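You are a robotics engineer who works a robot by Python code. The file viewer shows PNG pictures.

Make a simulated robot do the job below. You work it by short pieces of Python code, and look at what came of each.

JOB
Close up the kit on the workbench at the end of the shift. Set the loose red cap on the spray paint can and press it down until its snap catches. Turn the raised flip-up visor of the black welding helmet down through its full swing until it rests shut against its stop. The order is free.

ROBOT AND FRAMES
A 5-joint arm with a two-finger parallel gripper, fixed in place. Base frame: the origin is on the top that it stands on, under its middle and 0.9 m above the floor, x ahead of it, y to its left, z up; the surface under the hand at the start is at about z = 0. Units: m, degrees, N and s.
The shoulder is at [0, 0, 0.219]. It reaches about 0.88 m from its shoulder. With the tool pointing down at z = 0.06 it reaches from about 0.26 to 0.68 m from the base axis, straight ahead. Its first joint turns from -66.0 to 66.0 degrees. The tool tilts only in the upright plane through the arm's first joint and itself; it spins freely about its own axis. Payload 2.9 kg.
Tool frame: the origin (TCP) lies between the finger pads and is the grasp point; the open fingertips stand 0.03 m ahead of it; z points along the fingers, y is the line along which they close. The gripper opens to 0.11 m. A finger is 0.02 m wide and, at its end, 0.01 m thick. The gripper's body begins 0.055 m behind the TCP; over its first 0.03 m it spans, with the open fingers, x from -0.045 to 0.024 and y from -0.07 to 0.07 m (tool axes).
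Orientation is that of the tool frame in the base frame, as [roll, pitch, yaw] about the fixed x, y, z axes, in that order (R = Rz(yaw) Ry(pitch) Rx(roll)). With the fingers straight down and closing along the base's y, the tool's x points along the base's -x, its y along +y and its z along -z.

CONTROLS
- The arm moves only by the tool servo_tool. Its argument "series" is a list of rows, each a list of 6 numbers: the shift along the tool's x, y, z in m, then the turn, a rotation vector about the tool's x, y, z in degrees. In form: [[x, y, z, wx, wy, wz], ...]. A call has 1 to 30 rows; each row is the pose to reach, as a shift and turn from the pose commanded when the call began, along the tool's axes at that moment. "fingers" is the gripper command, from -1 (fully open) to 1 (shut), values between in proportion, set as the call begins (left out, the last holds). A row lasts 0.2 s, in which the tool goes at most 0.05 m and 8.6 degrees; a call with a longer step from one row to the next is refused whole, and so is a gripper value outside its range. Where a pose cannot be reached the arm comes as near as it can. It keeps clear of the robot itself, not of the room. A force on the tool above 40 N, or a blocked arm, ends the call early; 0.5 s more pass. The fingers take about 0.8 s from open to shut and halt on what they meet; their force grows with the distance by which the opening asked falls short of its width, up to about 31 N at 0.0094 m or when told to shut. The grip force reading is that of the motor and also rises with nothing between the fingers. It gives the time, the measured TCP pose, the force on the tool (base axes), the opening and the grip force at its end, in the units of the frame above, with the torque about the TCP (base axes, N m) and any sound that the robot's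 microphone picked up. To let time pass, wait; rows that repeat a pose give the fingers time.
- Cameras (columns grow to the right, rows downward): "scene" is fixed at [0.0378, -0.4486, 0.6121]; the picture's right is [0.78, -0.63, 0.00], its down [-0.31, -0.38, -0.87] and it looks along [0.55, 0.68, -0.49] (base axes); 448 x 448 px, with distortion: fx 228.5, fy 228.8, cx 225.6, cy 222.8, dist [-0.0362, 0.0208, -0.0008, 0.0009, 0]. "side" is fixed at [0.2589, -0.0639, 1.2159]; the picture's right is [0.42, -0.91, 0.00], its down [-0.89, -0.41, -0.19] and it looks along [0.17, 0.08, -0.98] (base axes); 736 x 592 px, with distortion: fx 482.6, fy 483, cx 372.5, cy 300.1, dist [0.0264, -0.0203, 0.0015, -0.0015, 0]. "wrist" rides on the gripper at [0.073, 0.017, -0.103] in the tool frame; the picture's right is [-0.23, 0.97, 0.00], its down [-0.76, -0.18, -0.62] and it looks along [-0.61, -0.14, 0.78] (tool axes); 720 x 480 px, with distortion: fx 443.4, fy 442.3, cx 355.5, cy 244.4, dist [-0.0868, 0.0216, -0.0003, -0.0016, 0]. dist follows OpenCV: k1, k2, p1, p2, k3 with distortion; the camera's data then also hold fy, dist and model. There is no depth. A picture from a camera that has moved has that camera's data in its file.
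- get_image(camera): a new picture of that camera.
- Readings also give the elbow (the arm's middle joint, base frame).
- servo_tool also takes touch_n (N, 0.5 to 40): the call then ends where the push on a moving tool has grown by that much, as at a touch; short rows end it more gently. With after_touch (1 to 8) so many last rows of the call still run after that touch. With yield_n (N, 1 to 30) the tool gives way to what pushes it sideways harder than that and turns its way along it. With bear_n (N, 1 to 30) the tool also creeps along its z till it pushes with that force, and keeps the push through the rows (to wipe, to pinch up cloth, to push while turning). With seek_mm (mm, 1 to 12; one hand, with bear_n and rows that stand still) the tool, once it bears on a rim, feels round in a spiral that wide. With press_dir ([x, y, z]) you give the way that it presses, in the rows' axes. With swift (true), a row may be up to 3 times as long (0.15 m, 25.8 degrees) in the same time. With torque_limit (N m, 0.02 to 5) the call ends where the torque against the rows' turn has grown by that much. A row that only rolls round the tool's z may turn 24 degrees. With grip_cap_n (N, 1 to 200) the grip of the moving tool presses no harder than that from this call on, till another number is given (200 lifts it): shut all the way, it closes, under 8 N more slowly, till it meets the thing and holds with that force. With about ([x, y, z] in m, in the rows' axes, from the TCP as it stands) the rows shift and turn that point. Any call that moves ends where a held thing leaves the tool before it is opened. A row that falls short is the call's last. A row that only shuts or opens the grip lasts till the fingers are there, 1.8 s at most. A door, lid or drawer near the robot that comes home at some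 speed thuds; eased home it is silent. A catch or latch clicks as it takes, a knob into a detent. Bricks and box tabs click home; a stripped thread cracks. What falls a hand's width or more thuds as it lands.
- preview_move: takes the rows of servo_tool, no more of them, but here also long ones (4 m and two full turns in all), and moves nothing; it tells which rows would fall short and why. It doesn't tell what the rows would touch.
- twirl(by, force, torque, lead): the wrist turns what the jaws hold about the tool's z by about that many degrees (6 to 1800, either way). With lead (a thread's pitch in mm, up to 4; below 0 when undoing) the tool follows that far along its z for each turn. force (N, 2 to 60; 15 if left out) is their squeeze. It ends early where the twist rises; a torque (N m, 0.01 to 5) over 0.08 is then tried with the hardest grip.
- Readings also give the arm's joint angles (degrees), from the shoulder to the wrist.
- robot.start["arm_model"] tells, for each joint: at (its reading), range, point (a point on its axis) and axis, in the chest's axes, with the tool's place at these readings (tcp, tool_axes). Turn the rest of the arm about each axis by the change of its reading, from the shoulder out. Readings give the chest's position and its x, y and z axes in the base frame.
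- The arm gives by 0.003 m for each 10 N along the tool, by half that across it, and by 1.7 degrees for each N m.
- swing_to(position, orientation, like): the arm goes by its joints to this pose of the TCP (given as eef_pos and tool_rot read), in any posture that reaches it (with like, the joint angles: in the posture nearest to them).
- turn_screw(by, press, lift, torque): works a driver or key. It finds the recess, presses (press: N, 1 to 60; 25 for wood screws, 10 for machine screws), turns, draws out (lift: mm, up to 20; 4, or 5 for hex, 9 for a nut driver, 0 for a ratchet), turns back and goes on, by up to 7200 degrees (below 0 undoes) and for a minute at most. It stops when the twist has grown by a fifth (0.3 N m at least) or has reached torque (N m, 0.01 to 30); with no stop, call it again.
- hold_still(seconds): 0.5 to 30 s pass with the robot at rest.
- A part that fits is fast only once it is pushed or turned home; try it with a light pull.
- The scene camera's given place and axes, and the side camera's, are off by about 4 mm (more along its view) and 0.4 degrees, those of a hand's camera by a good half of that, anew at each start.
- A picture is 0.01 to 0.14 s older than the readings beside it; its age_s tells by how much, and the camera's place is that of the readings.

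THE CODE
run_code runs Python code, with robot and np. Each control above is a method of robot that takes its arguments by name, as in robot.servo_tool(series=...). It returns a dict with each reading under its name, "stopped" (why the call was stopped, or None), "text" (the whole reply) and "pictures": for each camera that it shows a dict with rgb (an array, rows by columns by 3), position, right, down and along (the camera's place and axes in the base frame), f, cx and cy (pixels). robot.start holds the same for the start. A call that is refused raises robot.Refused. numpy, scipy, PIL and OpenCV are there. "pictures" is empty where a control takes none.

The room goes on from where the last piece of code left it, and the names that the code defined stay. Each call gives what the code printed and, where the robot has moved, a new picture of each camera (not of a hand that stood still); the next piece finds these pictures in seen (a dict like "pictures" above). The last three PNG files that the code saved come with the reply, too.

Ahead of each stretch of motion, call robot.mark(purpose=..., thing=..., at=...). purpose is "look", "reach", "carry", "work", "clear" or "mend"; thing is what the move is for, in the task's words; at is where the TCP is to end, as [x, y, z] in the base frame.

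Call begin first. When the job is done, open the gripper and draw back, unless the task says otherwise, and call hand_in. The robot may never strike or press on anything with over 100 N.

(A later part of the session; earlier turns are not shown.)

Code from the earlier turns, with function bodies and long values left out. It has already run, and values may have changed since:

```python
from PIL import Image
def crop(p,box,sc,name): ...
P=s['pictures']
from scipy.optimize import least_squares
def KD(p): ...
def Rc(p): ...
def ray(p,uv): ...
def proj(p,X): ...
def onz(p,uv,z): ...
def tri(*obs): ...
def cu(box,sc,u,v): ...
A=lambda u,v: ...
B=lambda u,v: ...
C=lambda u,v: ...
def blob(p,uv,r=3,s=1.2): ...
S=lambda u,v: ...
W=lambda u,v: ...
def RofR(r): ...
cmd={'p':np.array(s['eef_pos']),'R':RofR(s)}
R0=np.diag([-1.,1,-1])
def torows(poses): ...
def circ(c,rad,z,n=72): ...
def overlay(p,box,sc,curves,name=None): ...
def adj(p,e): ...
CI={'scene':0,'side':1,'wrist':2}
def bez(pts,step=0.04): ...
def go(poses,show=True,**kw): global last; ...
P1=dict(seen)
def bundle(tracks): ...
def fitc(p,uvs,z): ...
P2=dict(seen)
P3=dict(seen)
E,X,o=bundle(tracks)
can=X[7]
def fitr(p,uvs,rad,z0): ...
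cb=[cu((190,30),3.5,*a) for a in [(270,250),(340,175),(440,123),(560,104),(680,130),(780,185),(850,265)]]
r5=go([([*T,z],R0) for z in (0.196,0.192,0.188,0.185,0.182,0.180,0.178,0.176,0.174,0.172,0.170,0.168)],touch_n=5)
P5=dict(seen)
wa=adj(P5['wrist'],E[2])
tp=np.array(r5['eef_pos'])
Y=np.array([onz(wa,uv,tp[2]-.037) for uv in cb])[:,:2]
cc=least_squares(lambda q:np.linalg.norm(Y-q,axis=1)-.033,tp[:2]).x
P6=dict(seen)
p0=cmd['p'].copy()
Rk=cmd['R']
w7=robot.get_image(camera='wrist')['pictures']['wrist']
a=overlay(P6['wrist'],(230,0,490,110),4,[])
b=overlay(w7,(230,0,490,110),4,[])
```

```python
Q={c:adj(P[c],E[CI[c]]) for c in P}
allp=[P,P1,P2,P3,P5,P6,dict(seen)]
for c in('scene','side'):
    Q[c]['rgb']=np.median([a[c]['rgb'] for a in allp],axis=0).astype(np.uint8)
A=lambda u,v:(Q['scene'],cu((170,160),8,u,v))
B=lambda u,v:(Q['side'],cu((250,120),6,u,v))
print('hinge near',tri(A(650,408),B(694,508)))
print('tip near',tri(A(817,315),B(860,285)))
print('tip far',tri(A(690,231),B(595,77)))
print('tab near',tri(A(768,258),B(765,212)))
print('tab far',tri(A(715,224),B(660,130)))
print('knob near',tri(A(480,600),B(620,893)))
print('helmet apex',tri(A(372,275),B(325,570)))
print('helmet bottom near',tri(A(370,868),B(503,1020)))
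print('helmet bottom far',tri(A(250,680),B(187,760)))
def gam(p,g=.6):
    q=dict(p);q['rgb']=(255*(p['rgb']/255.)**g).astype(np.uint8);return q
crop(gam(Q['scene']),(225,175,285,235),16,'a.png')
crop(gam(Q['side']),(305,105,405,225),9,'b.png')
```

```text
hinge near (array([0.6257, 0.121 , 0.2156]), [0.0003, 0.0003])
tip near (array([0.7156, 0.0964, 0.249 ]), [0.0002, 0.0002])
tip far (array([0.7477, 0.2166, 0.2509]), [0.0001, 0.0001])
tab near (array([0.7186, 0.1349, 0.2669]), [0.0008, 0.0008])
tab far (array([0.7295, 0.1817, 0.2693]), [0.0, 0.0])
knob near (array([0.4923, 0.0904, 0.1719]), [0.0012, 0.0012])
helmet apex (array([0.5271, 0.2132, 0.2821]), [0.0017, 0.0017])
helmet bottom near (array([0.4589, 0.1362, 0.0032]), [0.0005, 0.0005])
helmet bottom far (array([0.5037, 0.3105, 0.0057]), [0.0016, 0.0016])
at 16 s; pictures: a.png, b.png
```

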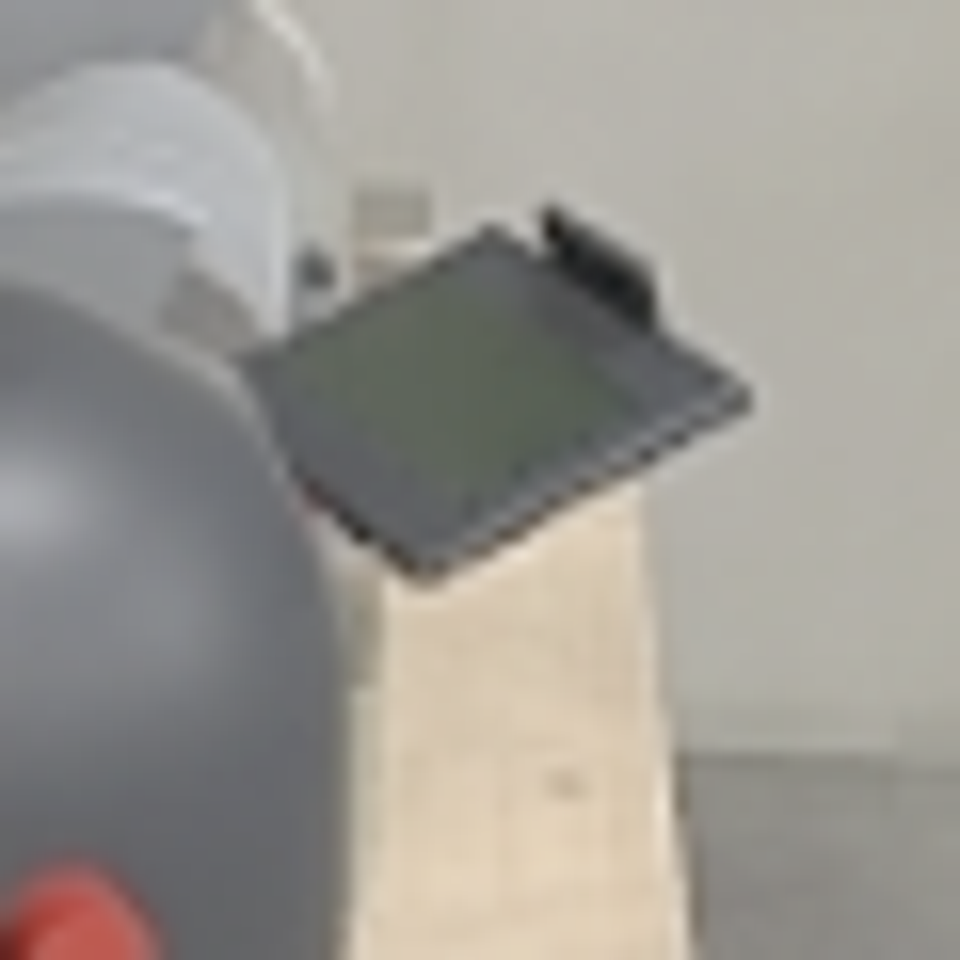

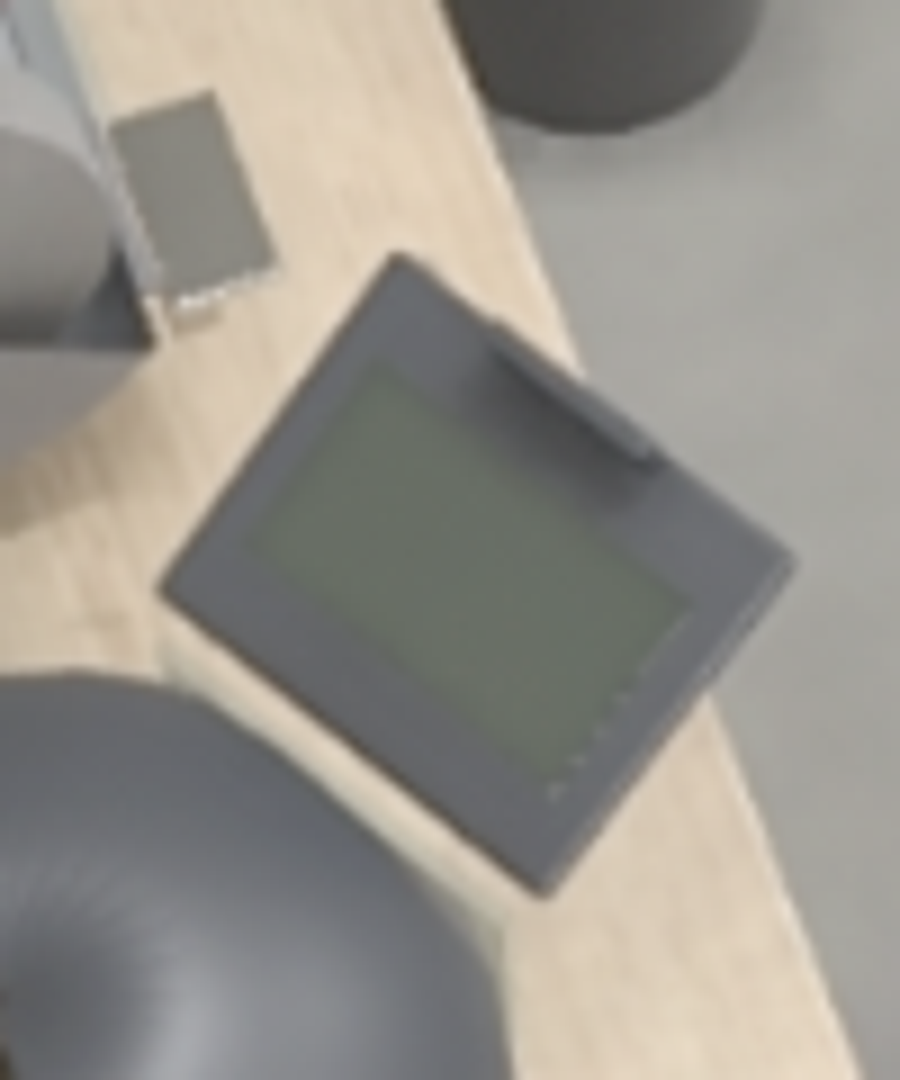

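```python
O=np.array([0.6257,0.121,0]); az=np.radians(-15.1)
n=np.array([np.cos(az),np.sin(az),0]); h=np.array([-np.sin(az),np.cos(az),0]); ez=np.array([0,0,1.])
def HF(a,b,z): return O+a*n+b*h+z*ez
def toH(X): return np.array([(X-O)@n,(X-O)@h,X[2]])
CT=np.array([0.01,0.059,0.03])
def pose_for(c,th):
    p=c.copy(); t=np.radians(th)
    for _ in range(20):
        a=np.arctan2(p[1],p[0]); z=np.array([np.sin(t)*np.cos(a),np.sin(t)*np.sin(a),-np.cos(t)])
        x=np.cross(h,z);x/=np.linalg.norm(x); R=np.c_[x,np.cross(z,x),z]; p=c-R@CT
    return p,R
def wd(p,R): return np.linalg.norm(p-0.201*R[:,2]-[0,0,.219])
Hn,Hz,tt=0.003,0.214,0.008
def cpt(ph,L=0.075,off=0,hh=0.016):
    f=np.radians(ph); t=tt+off
    return HF(Hn+L*np.cos(f)-t*np.sin(f),hh,Hz+L*np.sin(f)+t*np.cos(f))
def tilt(ph): return np.interp(ph,[-90,-75,-60,-45,-30,-10,19],[-4,1,7,12,16,20,22])
ps=[pose_for(cpt(19,off=.025),22)]+[pose_for(cpt(ph),tilt(ph)) for ph in (19,5,-10,-30,-45,-60,-75,-90,-97)]
for p,R in ps: print(p,round(wd(p,R),4),'cam',toH(p+R@[.073,.017,-.103]),'body',toH(p+R@[.024,.07,-.055]))
print(robot.preview_move(series=torows([([.263,.092,.27],R0)]+ps))['text'])
def plate(ph,L0=0,L1=.097):
    f=np.radians(ph)
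    g=lambda L,b,t=tt:HF(Hn+L*np.cos(f)-t*np.sin(f),b,Hz+L*np.sin(f)+t*np.cos(f))
    return np.array([g(L0,0),g(L1,0),g(L1,.125),g(L0,.125),g(L0,0),g(L0,0,tt-.008),g(L1,0,tt-.008),g(L1,0)])
lens=np.array([HF(-.005,.005,.2),HF(-.005,.12,.2),HF(-.005,.12,.12),HF(-.005,.005,.12),HF(-.005,.005,.2)])
cv=[plate(19),plate(-90),lens]
overlay(gam(Q['scene']),(220,180,285,245),14,cv,'a.png')
overlay(gam(Q['side']),(305,125,405,245),8,cv,'b.png')
overlay(gam(Q['wrist']),(300,230,460,340),6,cv,'c.png');
```

```text
[0.6761 0.0594 0.2939] 0.6575 cam [-0.0406 -0.0428  0.3655] body [0.0197 0.016  0.3448]
[0.6839 0.0573 0.2703] 0.6556 cam [-0.0325 -0.0426  0.3419] body [0.0278 0.0161 0.3211]
[0.6897 0.0559 0.2532] 0.6583 cam [-0.0254 -0.0418  0.3264] body [0.0347 0.0166 0.3043]
[0.6912 0.0556 0.2339] 0.6571 cam [-0.0226 -0.0411  0.3088] body [0.0372 0.0171 0.2854]
[0.6865 0.0574 0.2095] 0.6596 cam [-0.0223 -0.0383  0.2911] body [0.0361 0.019  0.2625]
[0.6782 0.0602 0.1938] 0.6616 cam [-0.0255 -0.0354  0.2814] body [0.0312 0.0209 0.2478]
[0.6665 0.0642 0.1815] 0.6651 cam [-0.0301 -0.0317  0.2761] body [0.0238 0.0233 0.2363]
[0.6527 0.069  0.1734] 0.6711 cam [-0.035  -0.0268  0.2753] body [0.0148 0.0265 0.2285]
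[0.6369 0.0743 0.1698] 0.6725 cam [-0.0432 -0.0225  0.2768] body [0.0025 0.0292 0.2244]
[0.628  0.0767 0.1694] 0.6641 cam [-0.0524 -0.0225  0.2764] body [-0.0067  0.0292  0.224 ]
every row is in reach
at 16 s; pictures: scene, wrist, side, a.png, b.png, c.png
```

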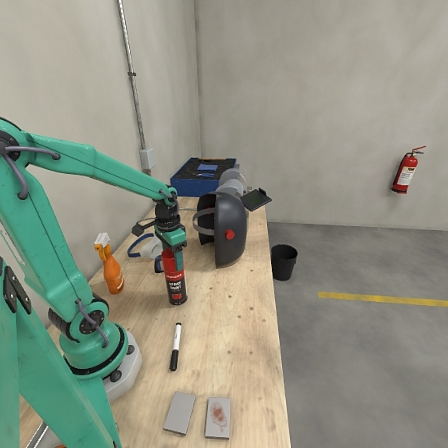

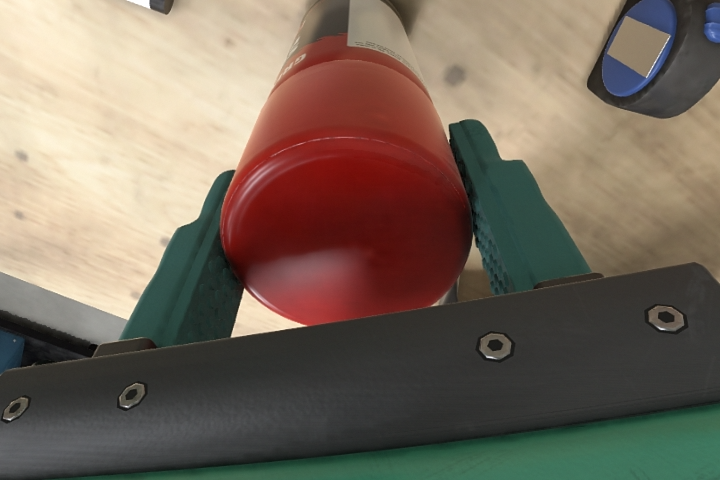

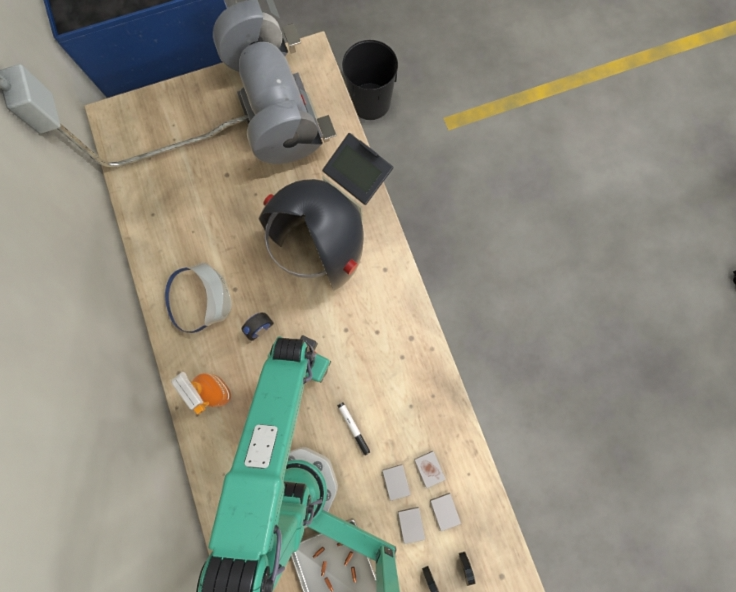

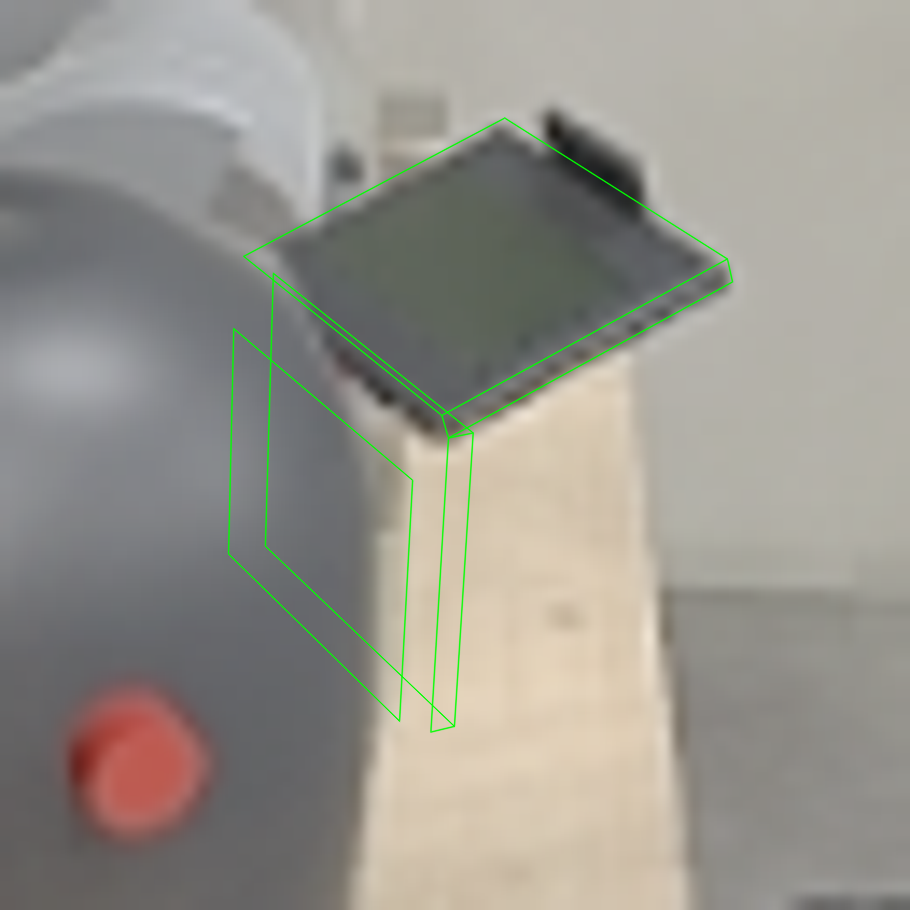

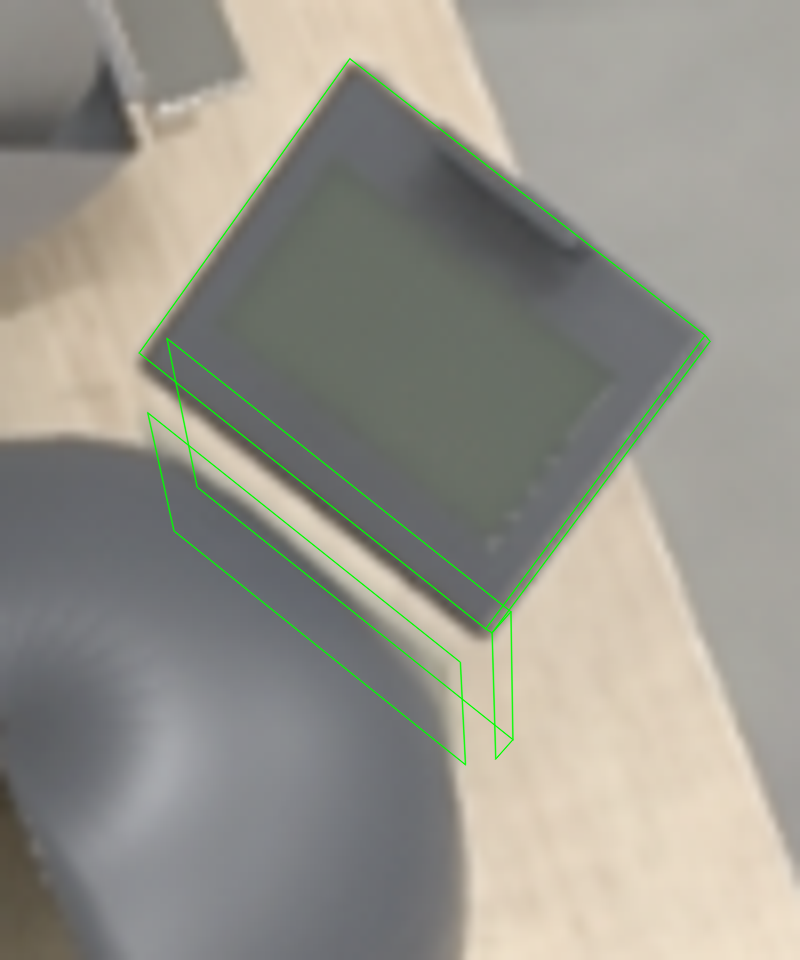

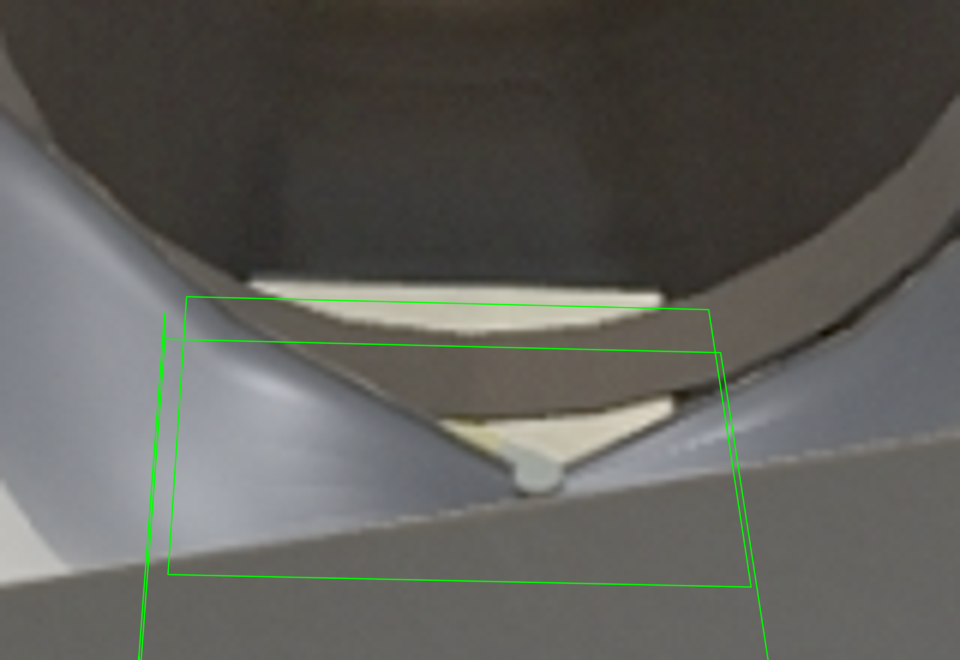

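```python
robot.mark(purpose='work',thing='red cap',at=list(map(float,p0)))
r=go([(p0+[0,0,d],Rk) for d in (0.002,0.0,0.0)],show=False); print(r['eef_pos'],r['wrist_force'])
assert r['wrist_force'][2]>-2.5
robot.mark(purpose='clear',thing='red cap',at=[0.263,0.092,0.25])
r=go([(p0,Rk)],fingers=-1,show=False); print(r['eef_pos'],r['grip_width'])
assert r['grip_width']>0.09
r=go([(p0+[0,0,d],Rk) for d in (0.015,0.042,0.066)],show=False); print(r['eef_pos'],r['wrist_force'])
def Rfor(p,th,yaw):
    a=np.arctan2(p[1],p[0]);t=np.radians(th); z=np.array([np.sin(t)*np.cos(a),np.sin(t)*np.sin(a),-np.cos(t)])
    hh=np.array([-np.sin(yaw),np.cos(yaw),0]); x=np.cross(hh,z);x/=np.linalg.norm(x); return np.c_[x,np.cross(z,x),z]
pp,Rp=pose_for(cpt(19,off=.022),22)
robot.mark(purpose='reach',thing='flip-up visor of the welding helmet',at=list(map(float,pp)))
pts,ss=bez([cmd['p'],[0.29,0.085,0.35],[0.645,0.06,0.40],pp],0.042)
print(pts)
r8=go([(p,Rfor(p,22*a,az*a)) for p,a in zip(pts,ss)]); print(cmd['p'])
```

```text
[0.2625, 0.0931, 0.184] [-1.2, 0.3, -1.4]
[0.2627, 0.0931, 0.1841] 0.1097
[0.2619, 0.093, 0.2486] [-0.1, -0.1, -0.3]
[[0.2691 0.0912 0.2624]
 [0.2852 0.0891 0.2826]
 [0.3169 0.0858 0.305 ]
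 [0.3523 0.0826 0.3213]
 [0.3892 0.0795 0.3335]
 [0.4271 0.0765 0.3424]
 [0.4655 0.0735 0.3486]
 [0.5043 0.0706 0.3519]
 [0.5433 0.0678 0.3522]
 [0.582  0.0651 0.3486]
 [0.6199 0.0625 0.3397]
 [0.6546 0.0603 0.3222]
 [0.6719 0.0593 0.303 ]
 [0.677  0.0591 0.291 ]]
clock: 22.1
eef_pos: [0.676, 0.0611, 0.2911]
tool_rot: [172.7, 20.7, 165.2]
wrist_force: [-0.1, -0.4, 0.1]
ft_torque: [-0.02, 0.03, 0.01]
grip_width: 0.1097
grasp_force: 0.1
joint angles: [-5.0, 46.2, 0.0, 41.4, 0.0, 70.6, 18.6]
elbow: [0.2635, 0.0218, 0.4325]
joints allow a turn about the tool's z of: [150.0, -190.0]
chest position: [-0.0002, -0.0002, 0.2189]
chest axes: [[1.0, 0.0, 0.0], [0.0, 1.0, 0.0], [0.0, 0.0, 1.0]]
[0.677  0.0591 0.291 ]
at 22 s; pictures: scene, wrist, side
```

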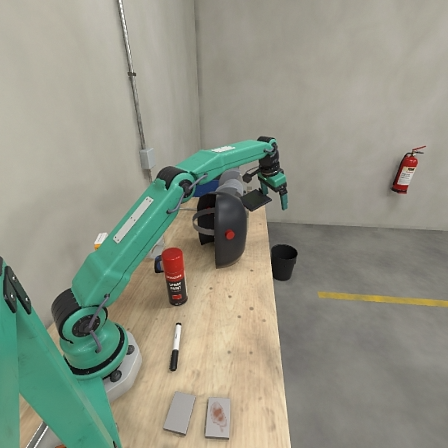

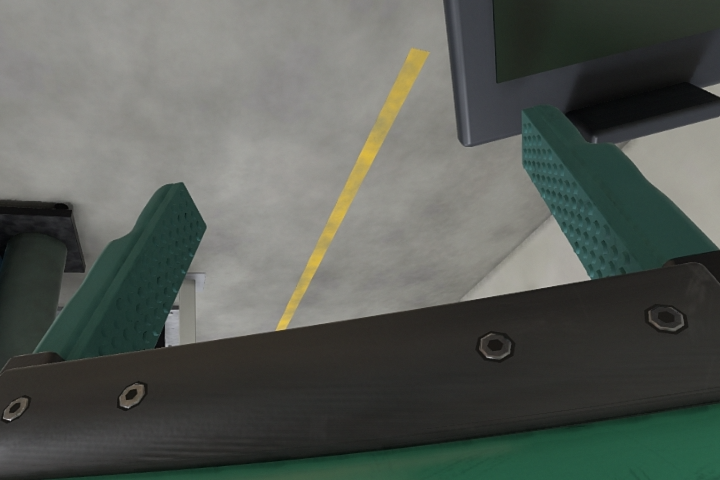

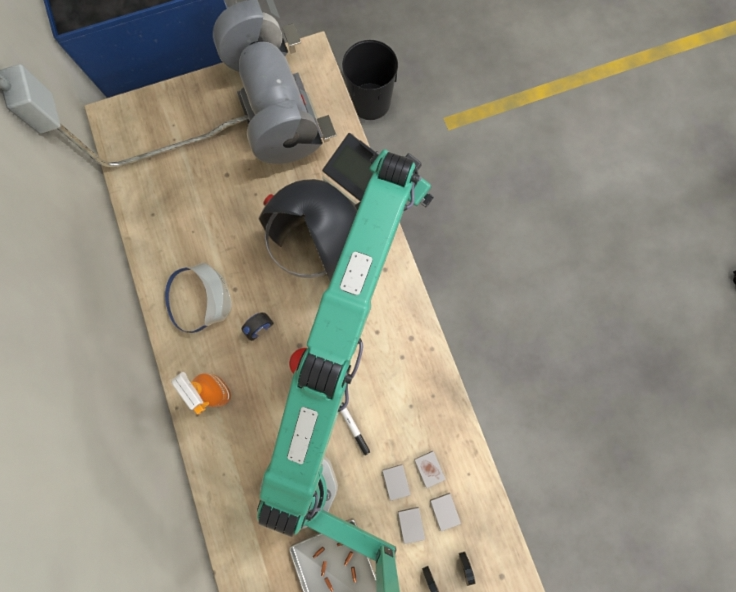

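```python
P8=dict(seen); wa=adj(P8['wrist'],E[2])
Hz=0.212;Hn=0.002
overlay(gam(wa),(400,0,720,220),3.5,[plate(19),cpt(19)[None]],'a.png')
overlay(gam(adj(P8['scene'],E[0])),(200,130,310,250),8,[plate(19),cpt(19)[None],cpt(19,off=.024)[None]],'b.png')
X1=tri(A(817,312),B(860,285),(wa,(462,144)));print(X1,toH(X1[0]),toH(plate(19)[1]))
```

```text
(array([0.7151, 0.0967, 0.2499]), [0.0009, 0.0003, 0.001]) [ 0.0926 -0.0002  0.2499] [ 0.0911 -0.      0.2511]
at 22 s; pictures: a.png, b.png
```

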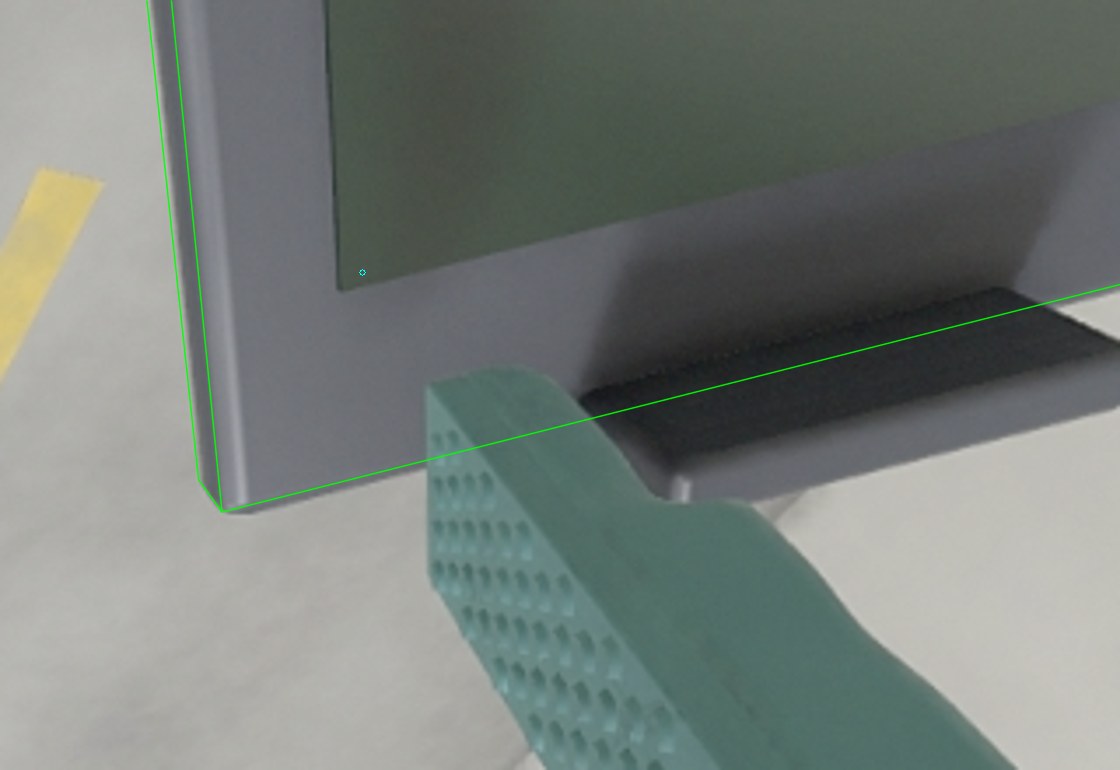

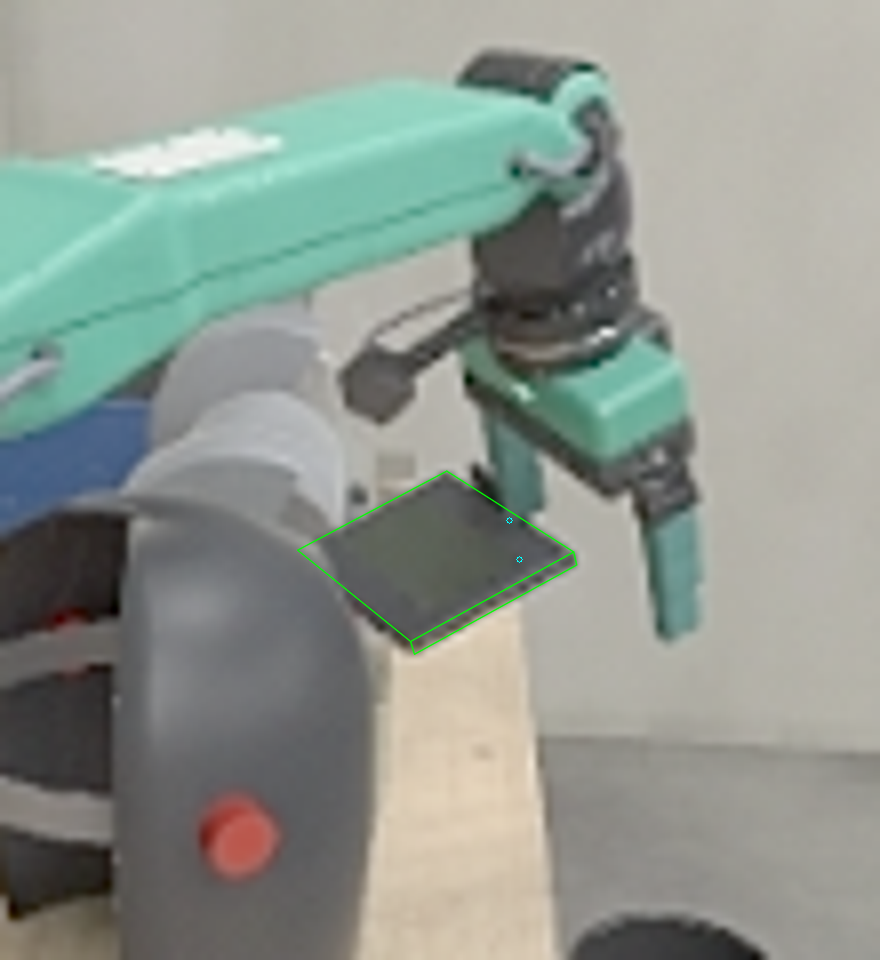

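```python
def arc(ph,off=0): return pose_for(cpt(ph,L=0.078,hh=0.012,off=off),tilt(ph))
robot.mark(purpose='work',thing='flip-up visor of the welding helmet',at=list(map(float,arc(-90)[0])))
ps=[arc(19,.012),arc(19,.003)]+[arc(ph) for ph in np.arange(15,-41,-5)]
r9=go(ps,touch_n=5); print(cmd['p'])
def look(ph):
    g={c:robot.get_image(camera=c)['pictures'][c] for c in CI}
    overlay(gam(adj(g['wrist'],E[2])),(360,0,720,260),3,[plate(ph)],'a.png')
    overlay(gam(adj(g['scene'],E[0])),(185,150,310,275),8,[plate(ph)],'b.png')
    return g
P9=look(-40)
```

```text
clock: 26.8
eef_pos: [0.6804, 0.0546, 0.1955]
tool_rot: [175.4, 12.8, 165.0]
wrist_force: [0.2, -0.6, -0.5]
ft_torque: [-0.02, 0.01, -0.04]
grip_width: 0.1097
grasp_force: 0.1
joint angles: [-4.7, 54.9, 0.0, 40.0, 0.0, 71.8, 19.2]
elbow: [0.2945, 0.0248, 0.3896]
joints allow a turn about the tool's z of: [150.0, -190.0]
chest position: [-0.0002, -0.0002, 0.2189]
chest axes: [[1.0, 0.0, 0.0], [0.0, 1.0, 0.0], [0.0, 0.0, 1.0]]
[0.6816 0.055  0.1949]
at 27 s; pictures: scene, wrist, side, a.png, b.png
```

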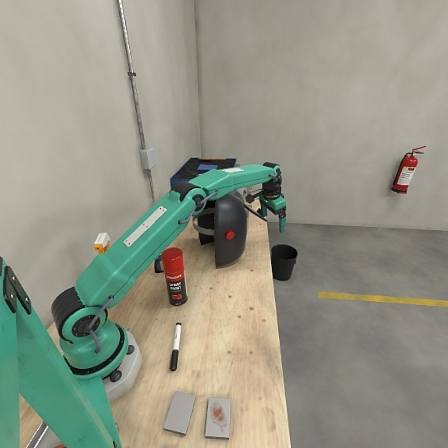

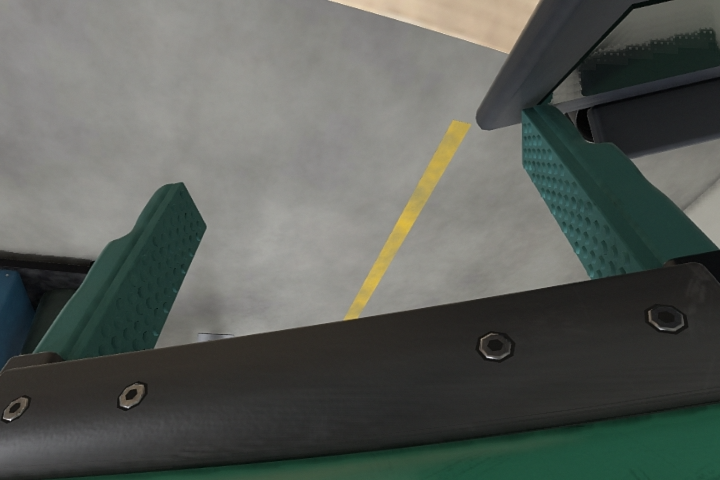

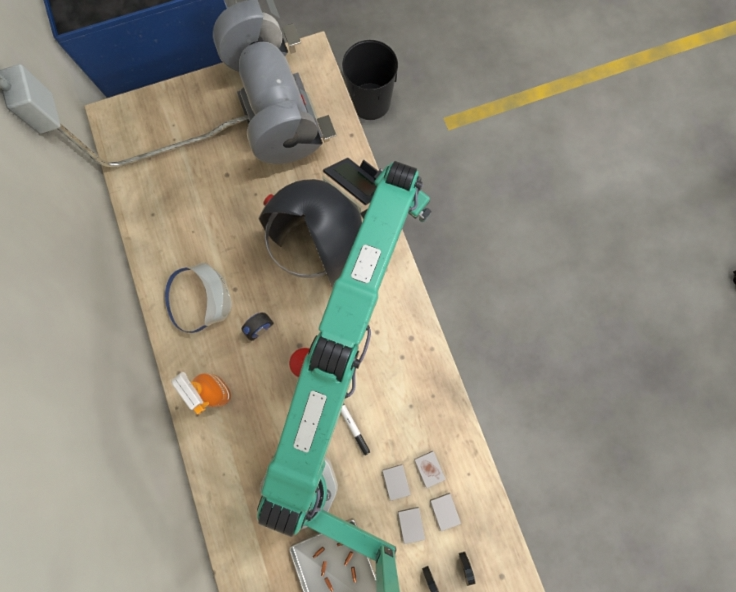

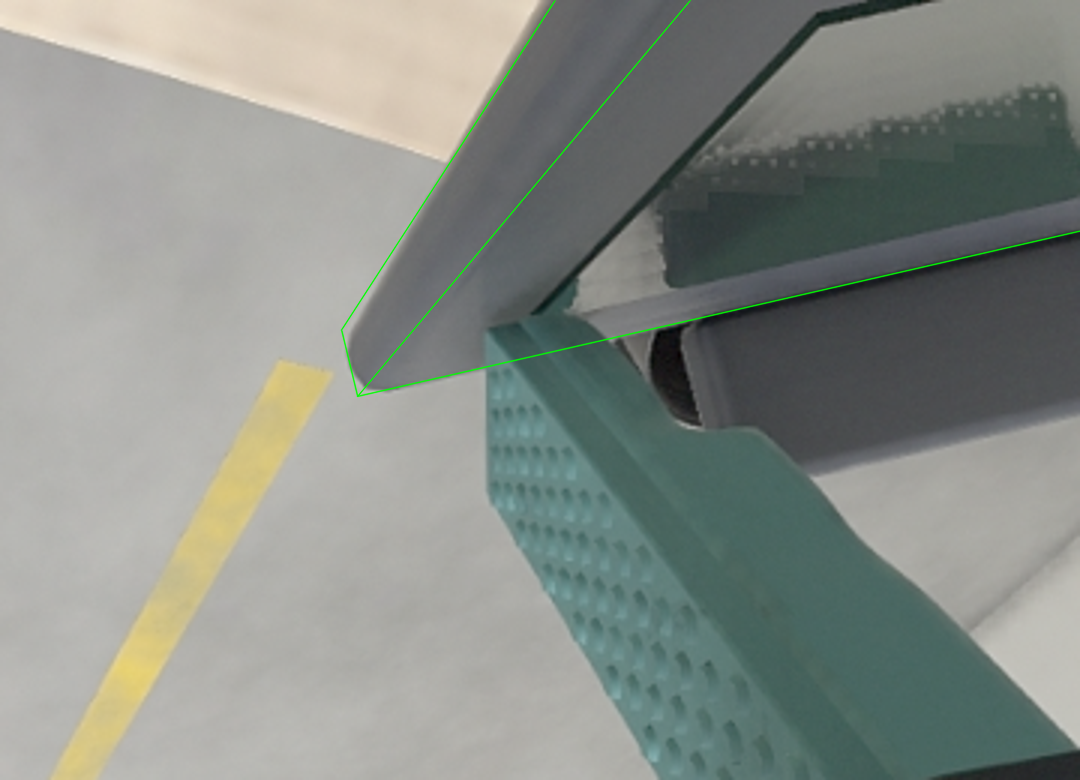

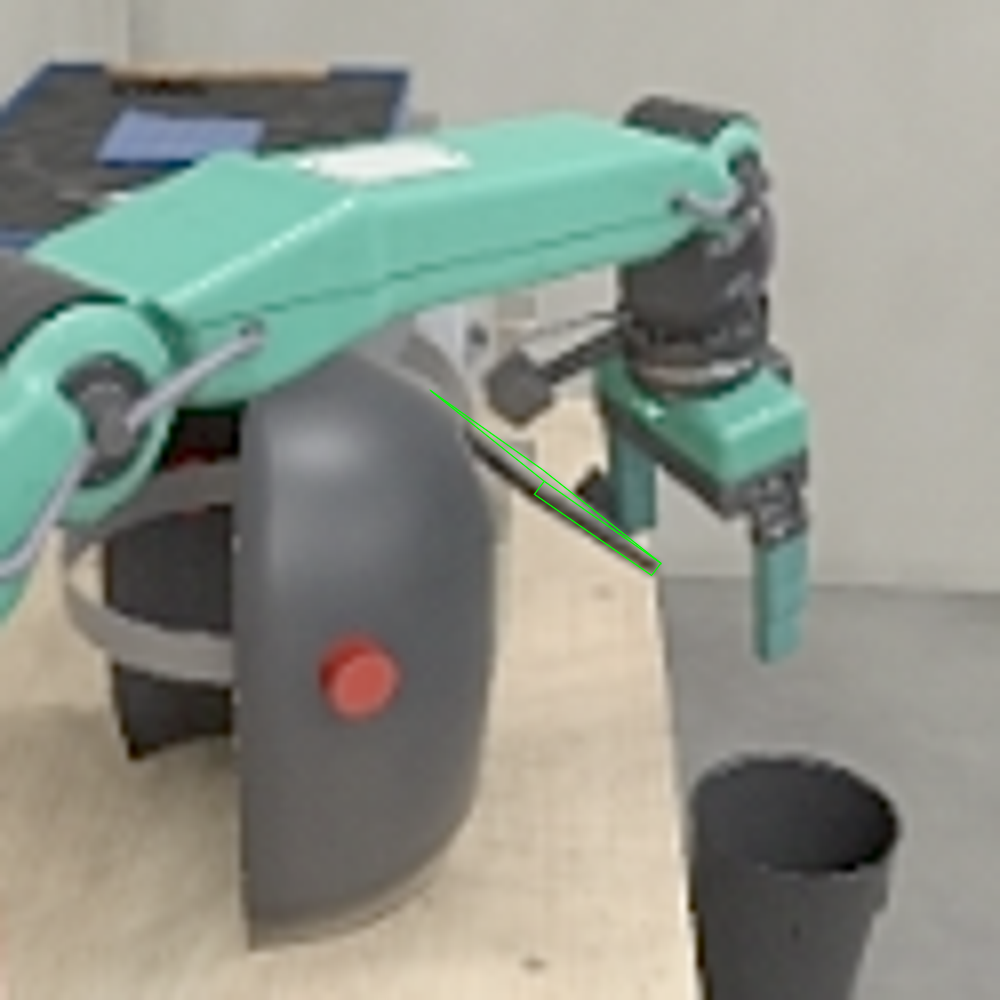

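```python
ps=[arc(ph) for ph in list(np.arange(-45,-81,-5))+[-83,-85.5,-87.5,-89,-90,-91,-92,-93,-94]]
r10=go(ps,touch_n=2.5); print(cmd['p'])
c=np.array(r10['eef_pos'])+RofR(r10)@CT; print(toH(c))
P10=look(-90)
```

```text
clock: 30.8
eef_pos: [0.6282, 0.0726, 0.1648]
tool_rot: [-178.6, -3.5, 164.9]
wrist_force: [0.6, -0.6, 0.2]
ft_torque: [0.0, -0.01, -0.03]
grip_width: 0.1097
grasp_force: 0.1
joint angles: [-6.6, 58.3, 0.0, 37.8, 0.0, 87.7, 21.7]
elbow: [0.3032, 0.037, 0.3734]
joints allow a turn about the tool's z of: [150.0, -190.0]
chest position: [-0.0002, -0.0002, 0.2189]
chest axes: [[1.0, 0.0, 0.0], [0.0, 1.0, 0.0], [0.0, 0.0, 1.0]]
heard: thud
[0.6297 0.0721 0.1644]
[0.0031 0.0122 0.134 ]
at 31 s; pictures: scene, wrist, side, a.png, b.png
```

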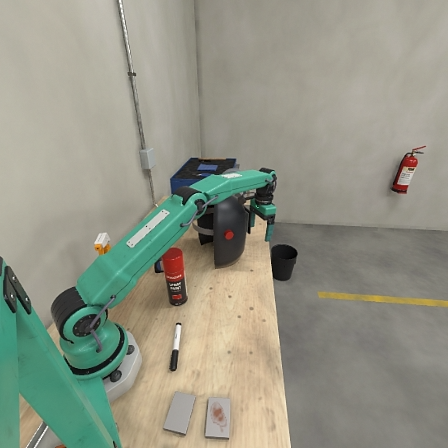

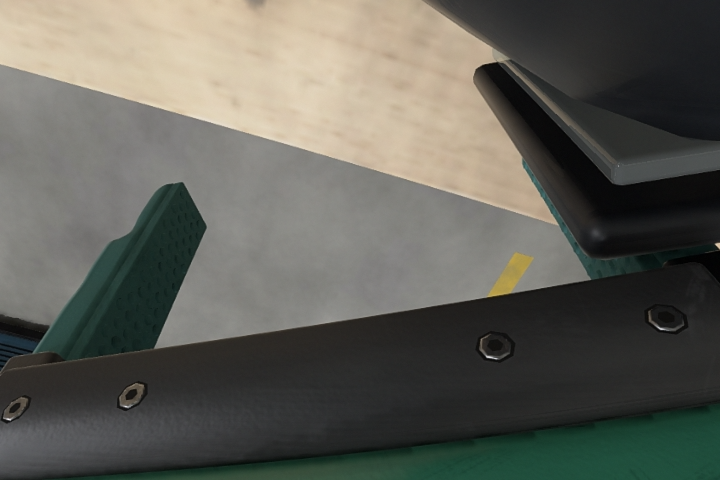

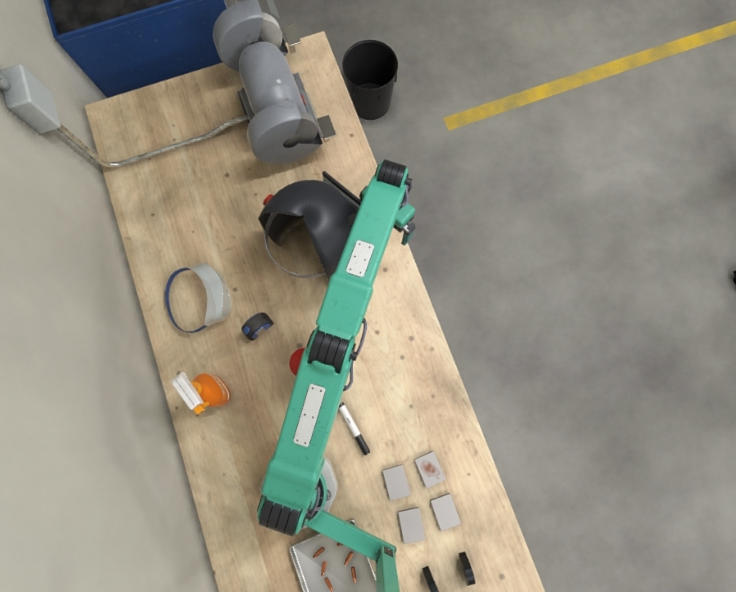

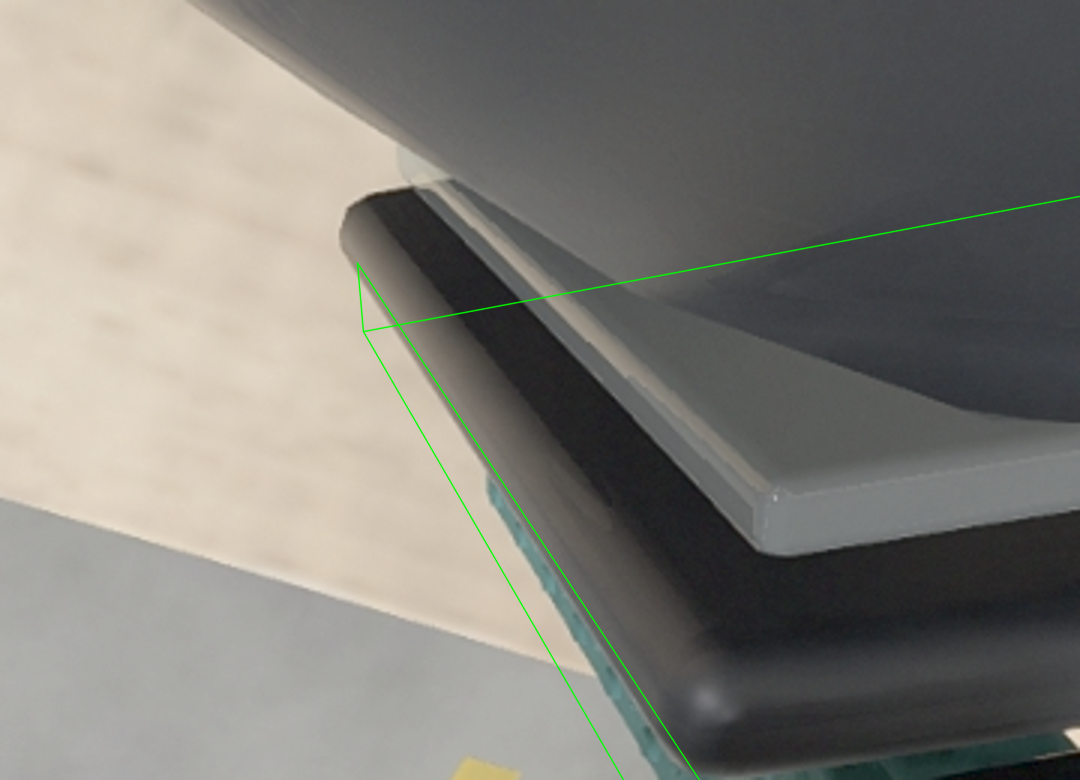

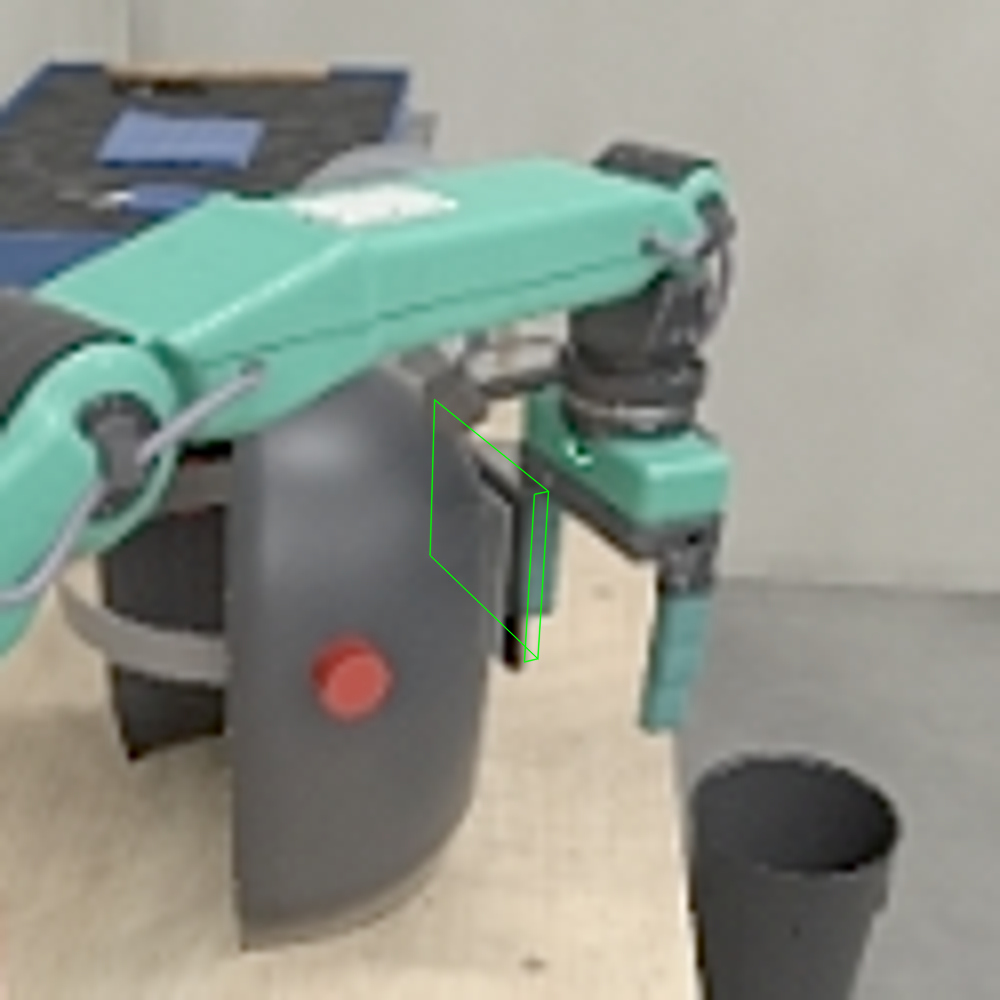

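```python
wa=adj(P10['wrist'],E[2])
def onh(p,uv,b):
    o,d=ray(p,uv); t=(b-(o-O)@h)/(d@h); return toH(o+t*d)
for nm,pa,pb,b in (('visor outer edge',(350,258),(640,718),0.001),('lens edge',(415,190),(752,543),.008),('lens inner edge',(430,178),(765,492),.008)):
    a_,b_=onh(wa,cu((360,0),3,*pa),b),onh(wa,cu((360,0),3,*pb),b); print(nm,a_,b_,np.degrees(np.arctan2(a_[0]-b_[0],b_[2]-a_[2])))
crop(gam(P10['wrist'],.5),(450,20,720,300),4,'a.png')
a=overlay(gam(P9['side']),(245,140,385,290),4,[]);b=overlay(gam(P10['side']),(245,140,385,290),4,[])
Image.fromarray(np.hstack([a,b])).save('b.png')
def redc(p,box):
    im=p['rgb'][box[1]:box[3],box[0]:box[2]].astype(float); m=np.clip(im[...,0]-1.6*im[...,1],0,None); yy,xx=np.mgrid[box[1]:box[3],box[0]:box[2]]
    return np.array([(m*xx).sum(),(m*yy).sum()])/m.sum()
for g in (P,P8,P9,P10): print(redc(g['scene'],(220,225,240,245)),redc(g['side'],(258,190,280,212)))
```

```text
visor outer edge [0.0048 0.001  0.1042] [0.0061 0.001  0.1988] -0.8039020789784963
lens edge [-0.0031  0.008   0.1095] [-0.0033  0.008   0.1962] 0.10257366783921121
lens inner edge [-0.0062  0.008   0.1173] [-0.0071  0.008   0.1971] 0.5957906286071007
[229.2051 233.9353] [267.9798 198.2141]
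[229.2547 233.9986] [267.9599 198.2416]
[229.2803 234.0788] [267.9653 198.2135]
[228.3848 234.2019] [267.6624 198.3721]
at 31 s; pictures: a.png, b.png
```

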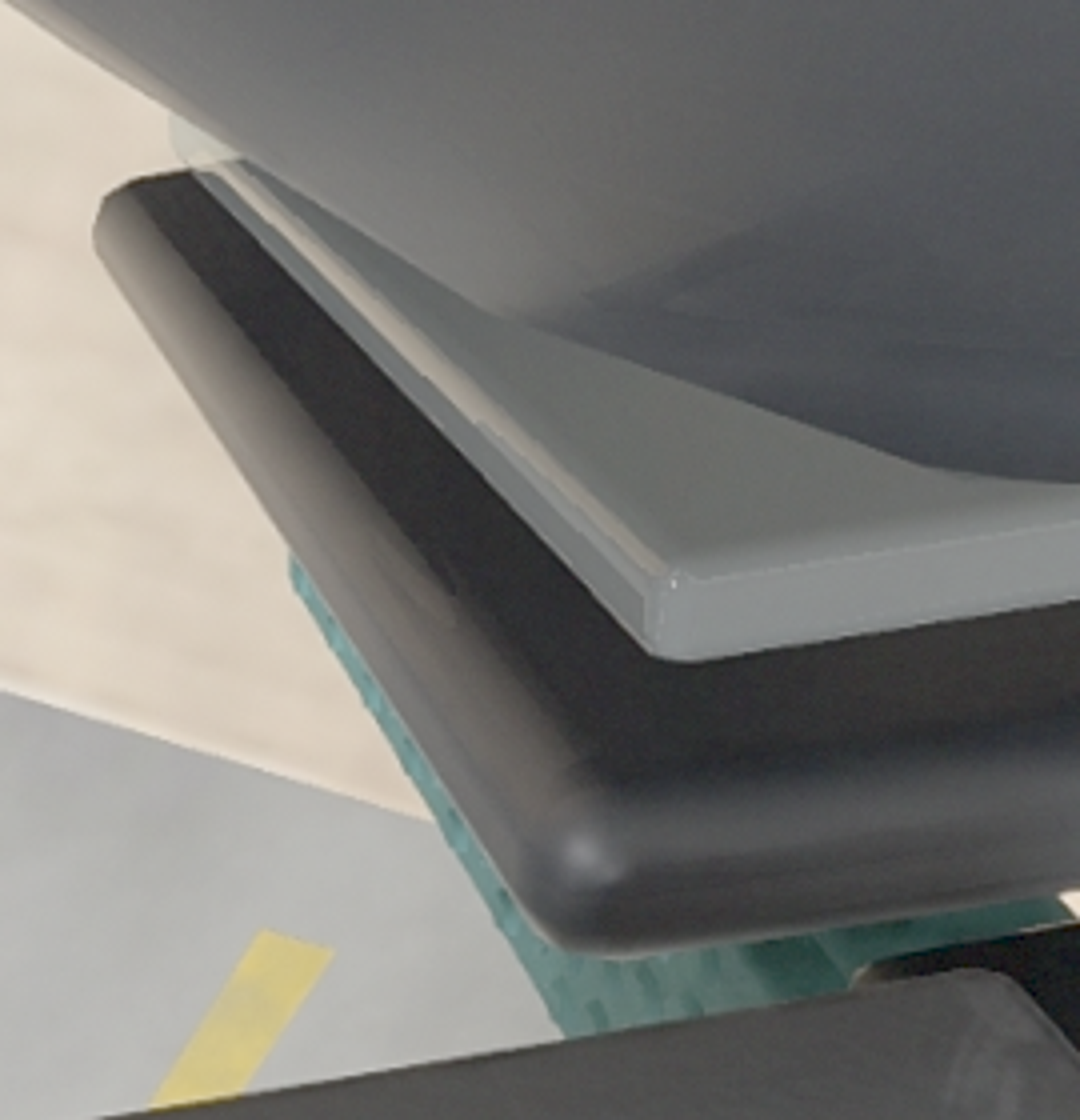

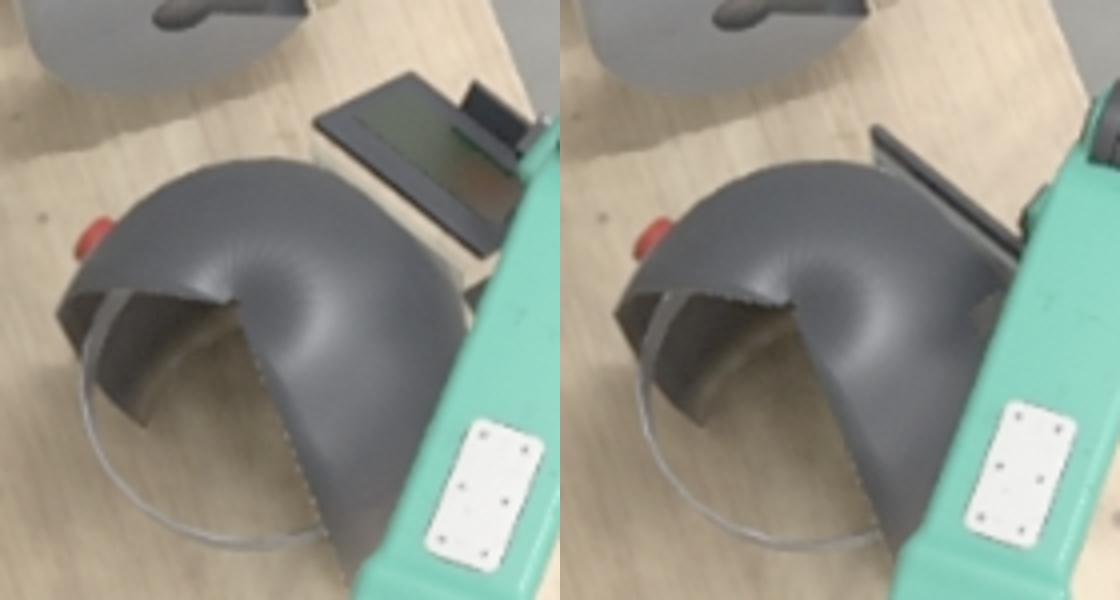

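```python
way=[((0.012,0.011,0.135),-3),((0.022,0.004,0.143),0),((0.030,-0.015,0.163),3),((0.030,-0.042,0.193),5),((0.022,-0.07,0.225),6),((0.008,-0.092,0.252),6),((-0.002,-0.103,0.267),6),((-0.006,-0.107,0.272),6)]
ps=[pose_for(HF(*c),t) for c,t in way]
print([round(wd(*a),3) for a in ps]); assert max(wd(*a) for a in ps)<0.675
robot.mark(purpose='clear',thing='flip-up visor of the welding helmet',at=list(map(float,ps[-1][0])))
r11=go(ps)
g={c:robot.get_image(camera=c)['pictures'][c] for c in CI}
a=overlay(gam(P10['scene']),(215,190,275,275),9,[]);b=overlay(gam(g['scene']),(215,190,275,275),9,[])
Image.fromarray(np.hstack([a,b])).save('a.png')
a=overlay(gam(P10['side']),(300,155,385,240),7,[]);b=overlay(gam(g['side']),(300,155,385,240),7,[])
Image.fromarray(np.hstack([a,b])).save('b.png')
overlay(adj(g['scene'],E[0]),(140,230,220,320),9,[circ(can,.033,.147),circ(can,.03,.194),circ(can,.0315,0)],'c.png');
```

```text
[np.float64(0.667), np.float64(0.663), np.float64(0.658), np.float64(0.651), np.float64(0.644), np.float64(0.637), np.float64(0.632), np.float64(0.63)]
clock: 33.0
eef_pos: [0.5817, -0.0378, 0.3017]
tool_rot: [178.8, 6.0, 164.9]
wrist_force: [-0.5, 0.5, -0.3]
ft_torque: [0.0, 0.01, -0.01]
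grip_width: 0.1097
grasp_force: 0.0
joint angles: [3.8, 35.4, 0.0, 55.7, 0.0, 82.7, 11.2]
elbow: [0.2206, -0.0175, 0.4781]
joints allow a turn about the tool's z of: [160.0, -180.0]
chest position: [-0.0002, -0.0002, 0.2189]
chest axes: [[1.0, 0.0, 0.0], [0.0, 1.0, 0.0], [0.0, 0.0, 1.0]]
at 33 s; pictures: scene, wrist, side, a.png, b.png, c.png
```

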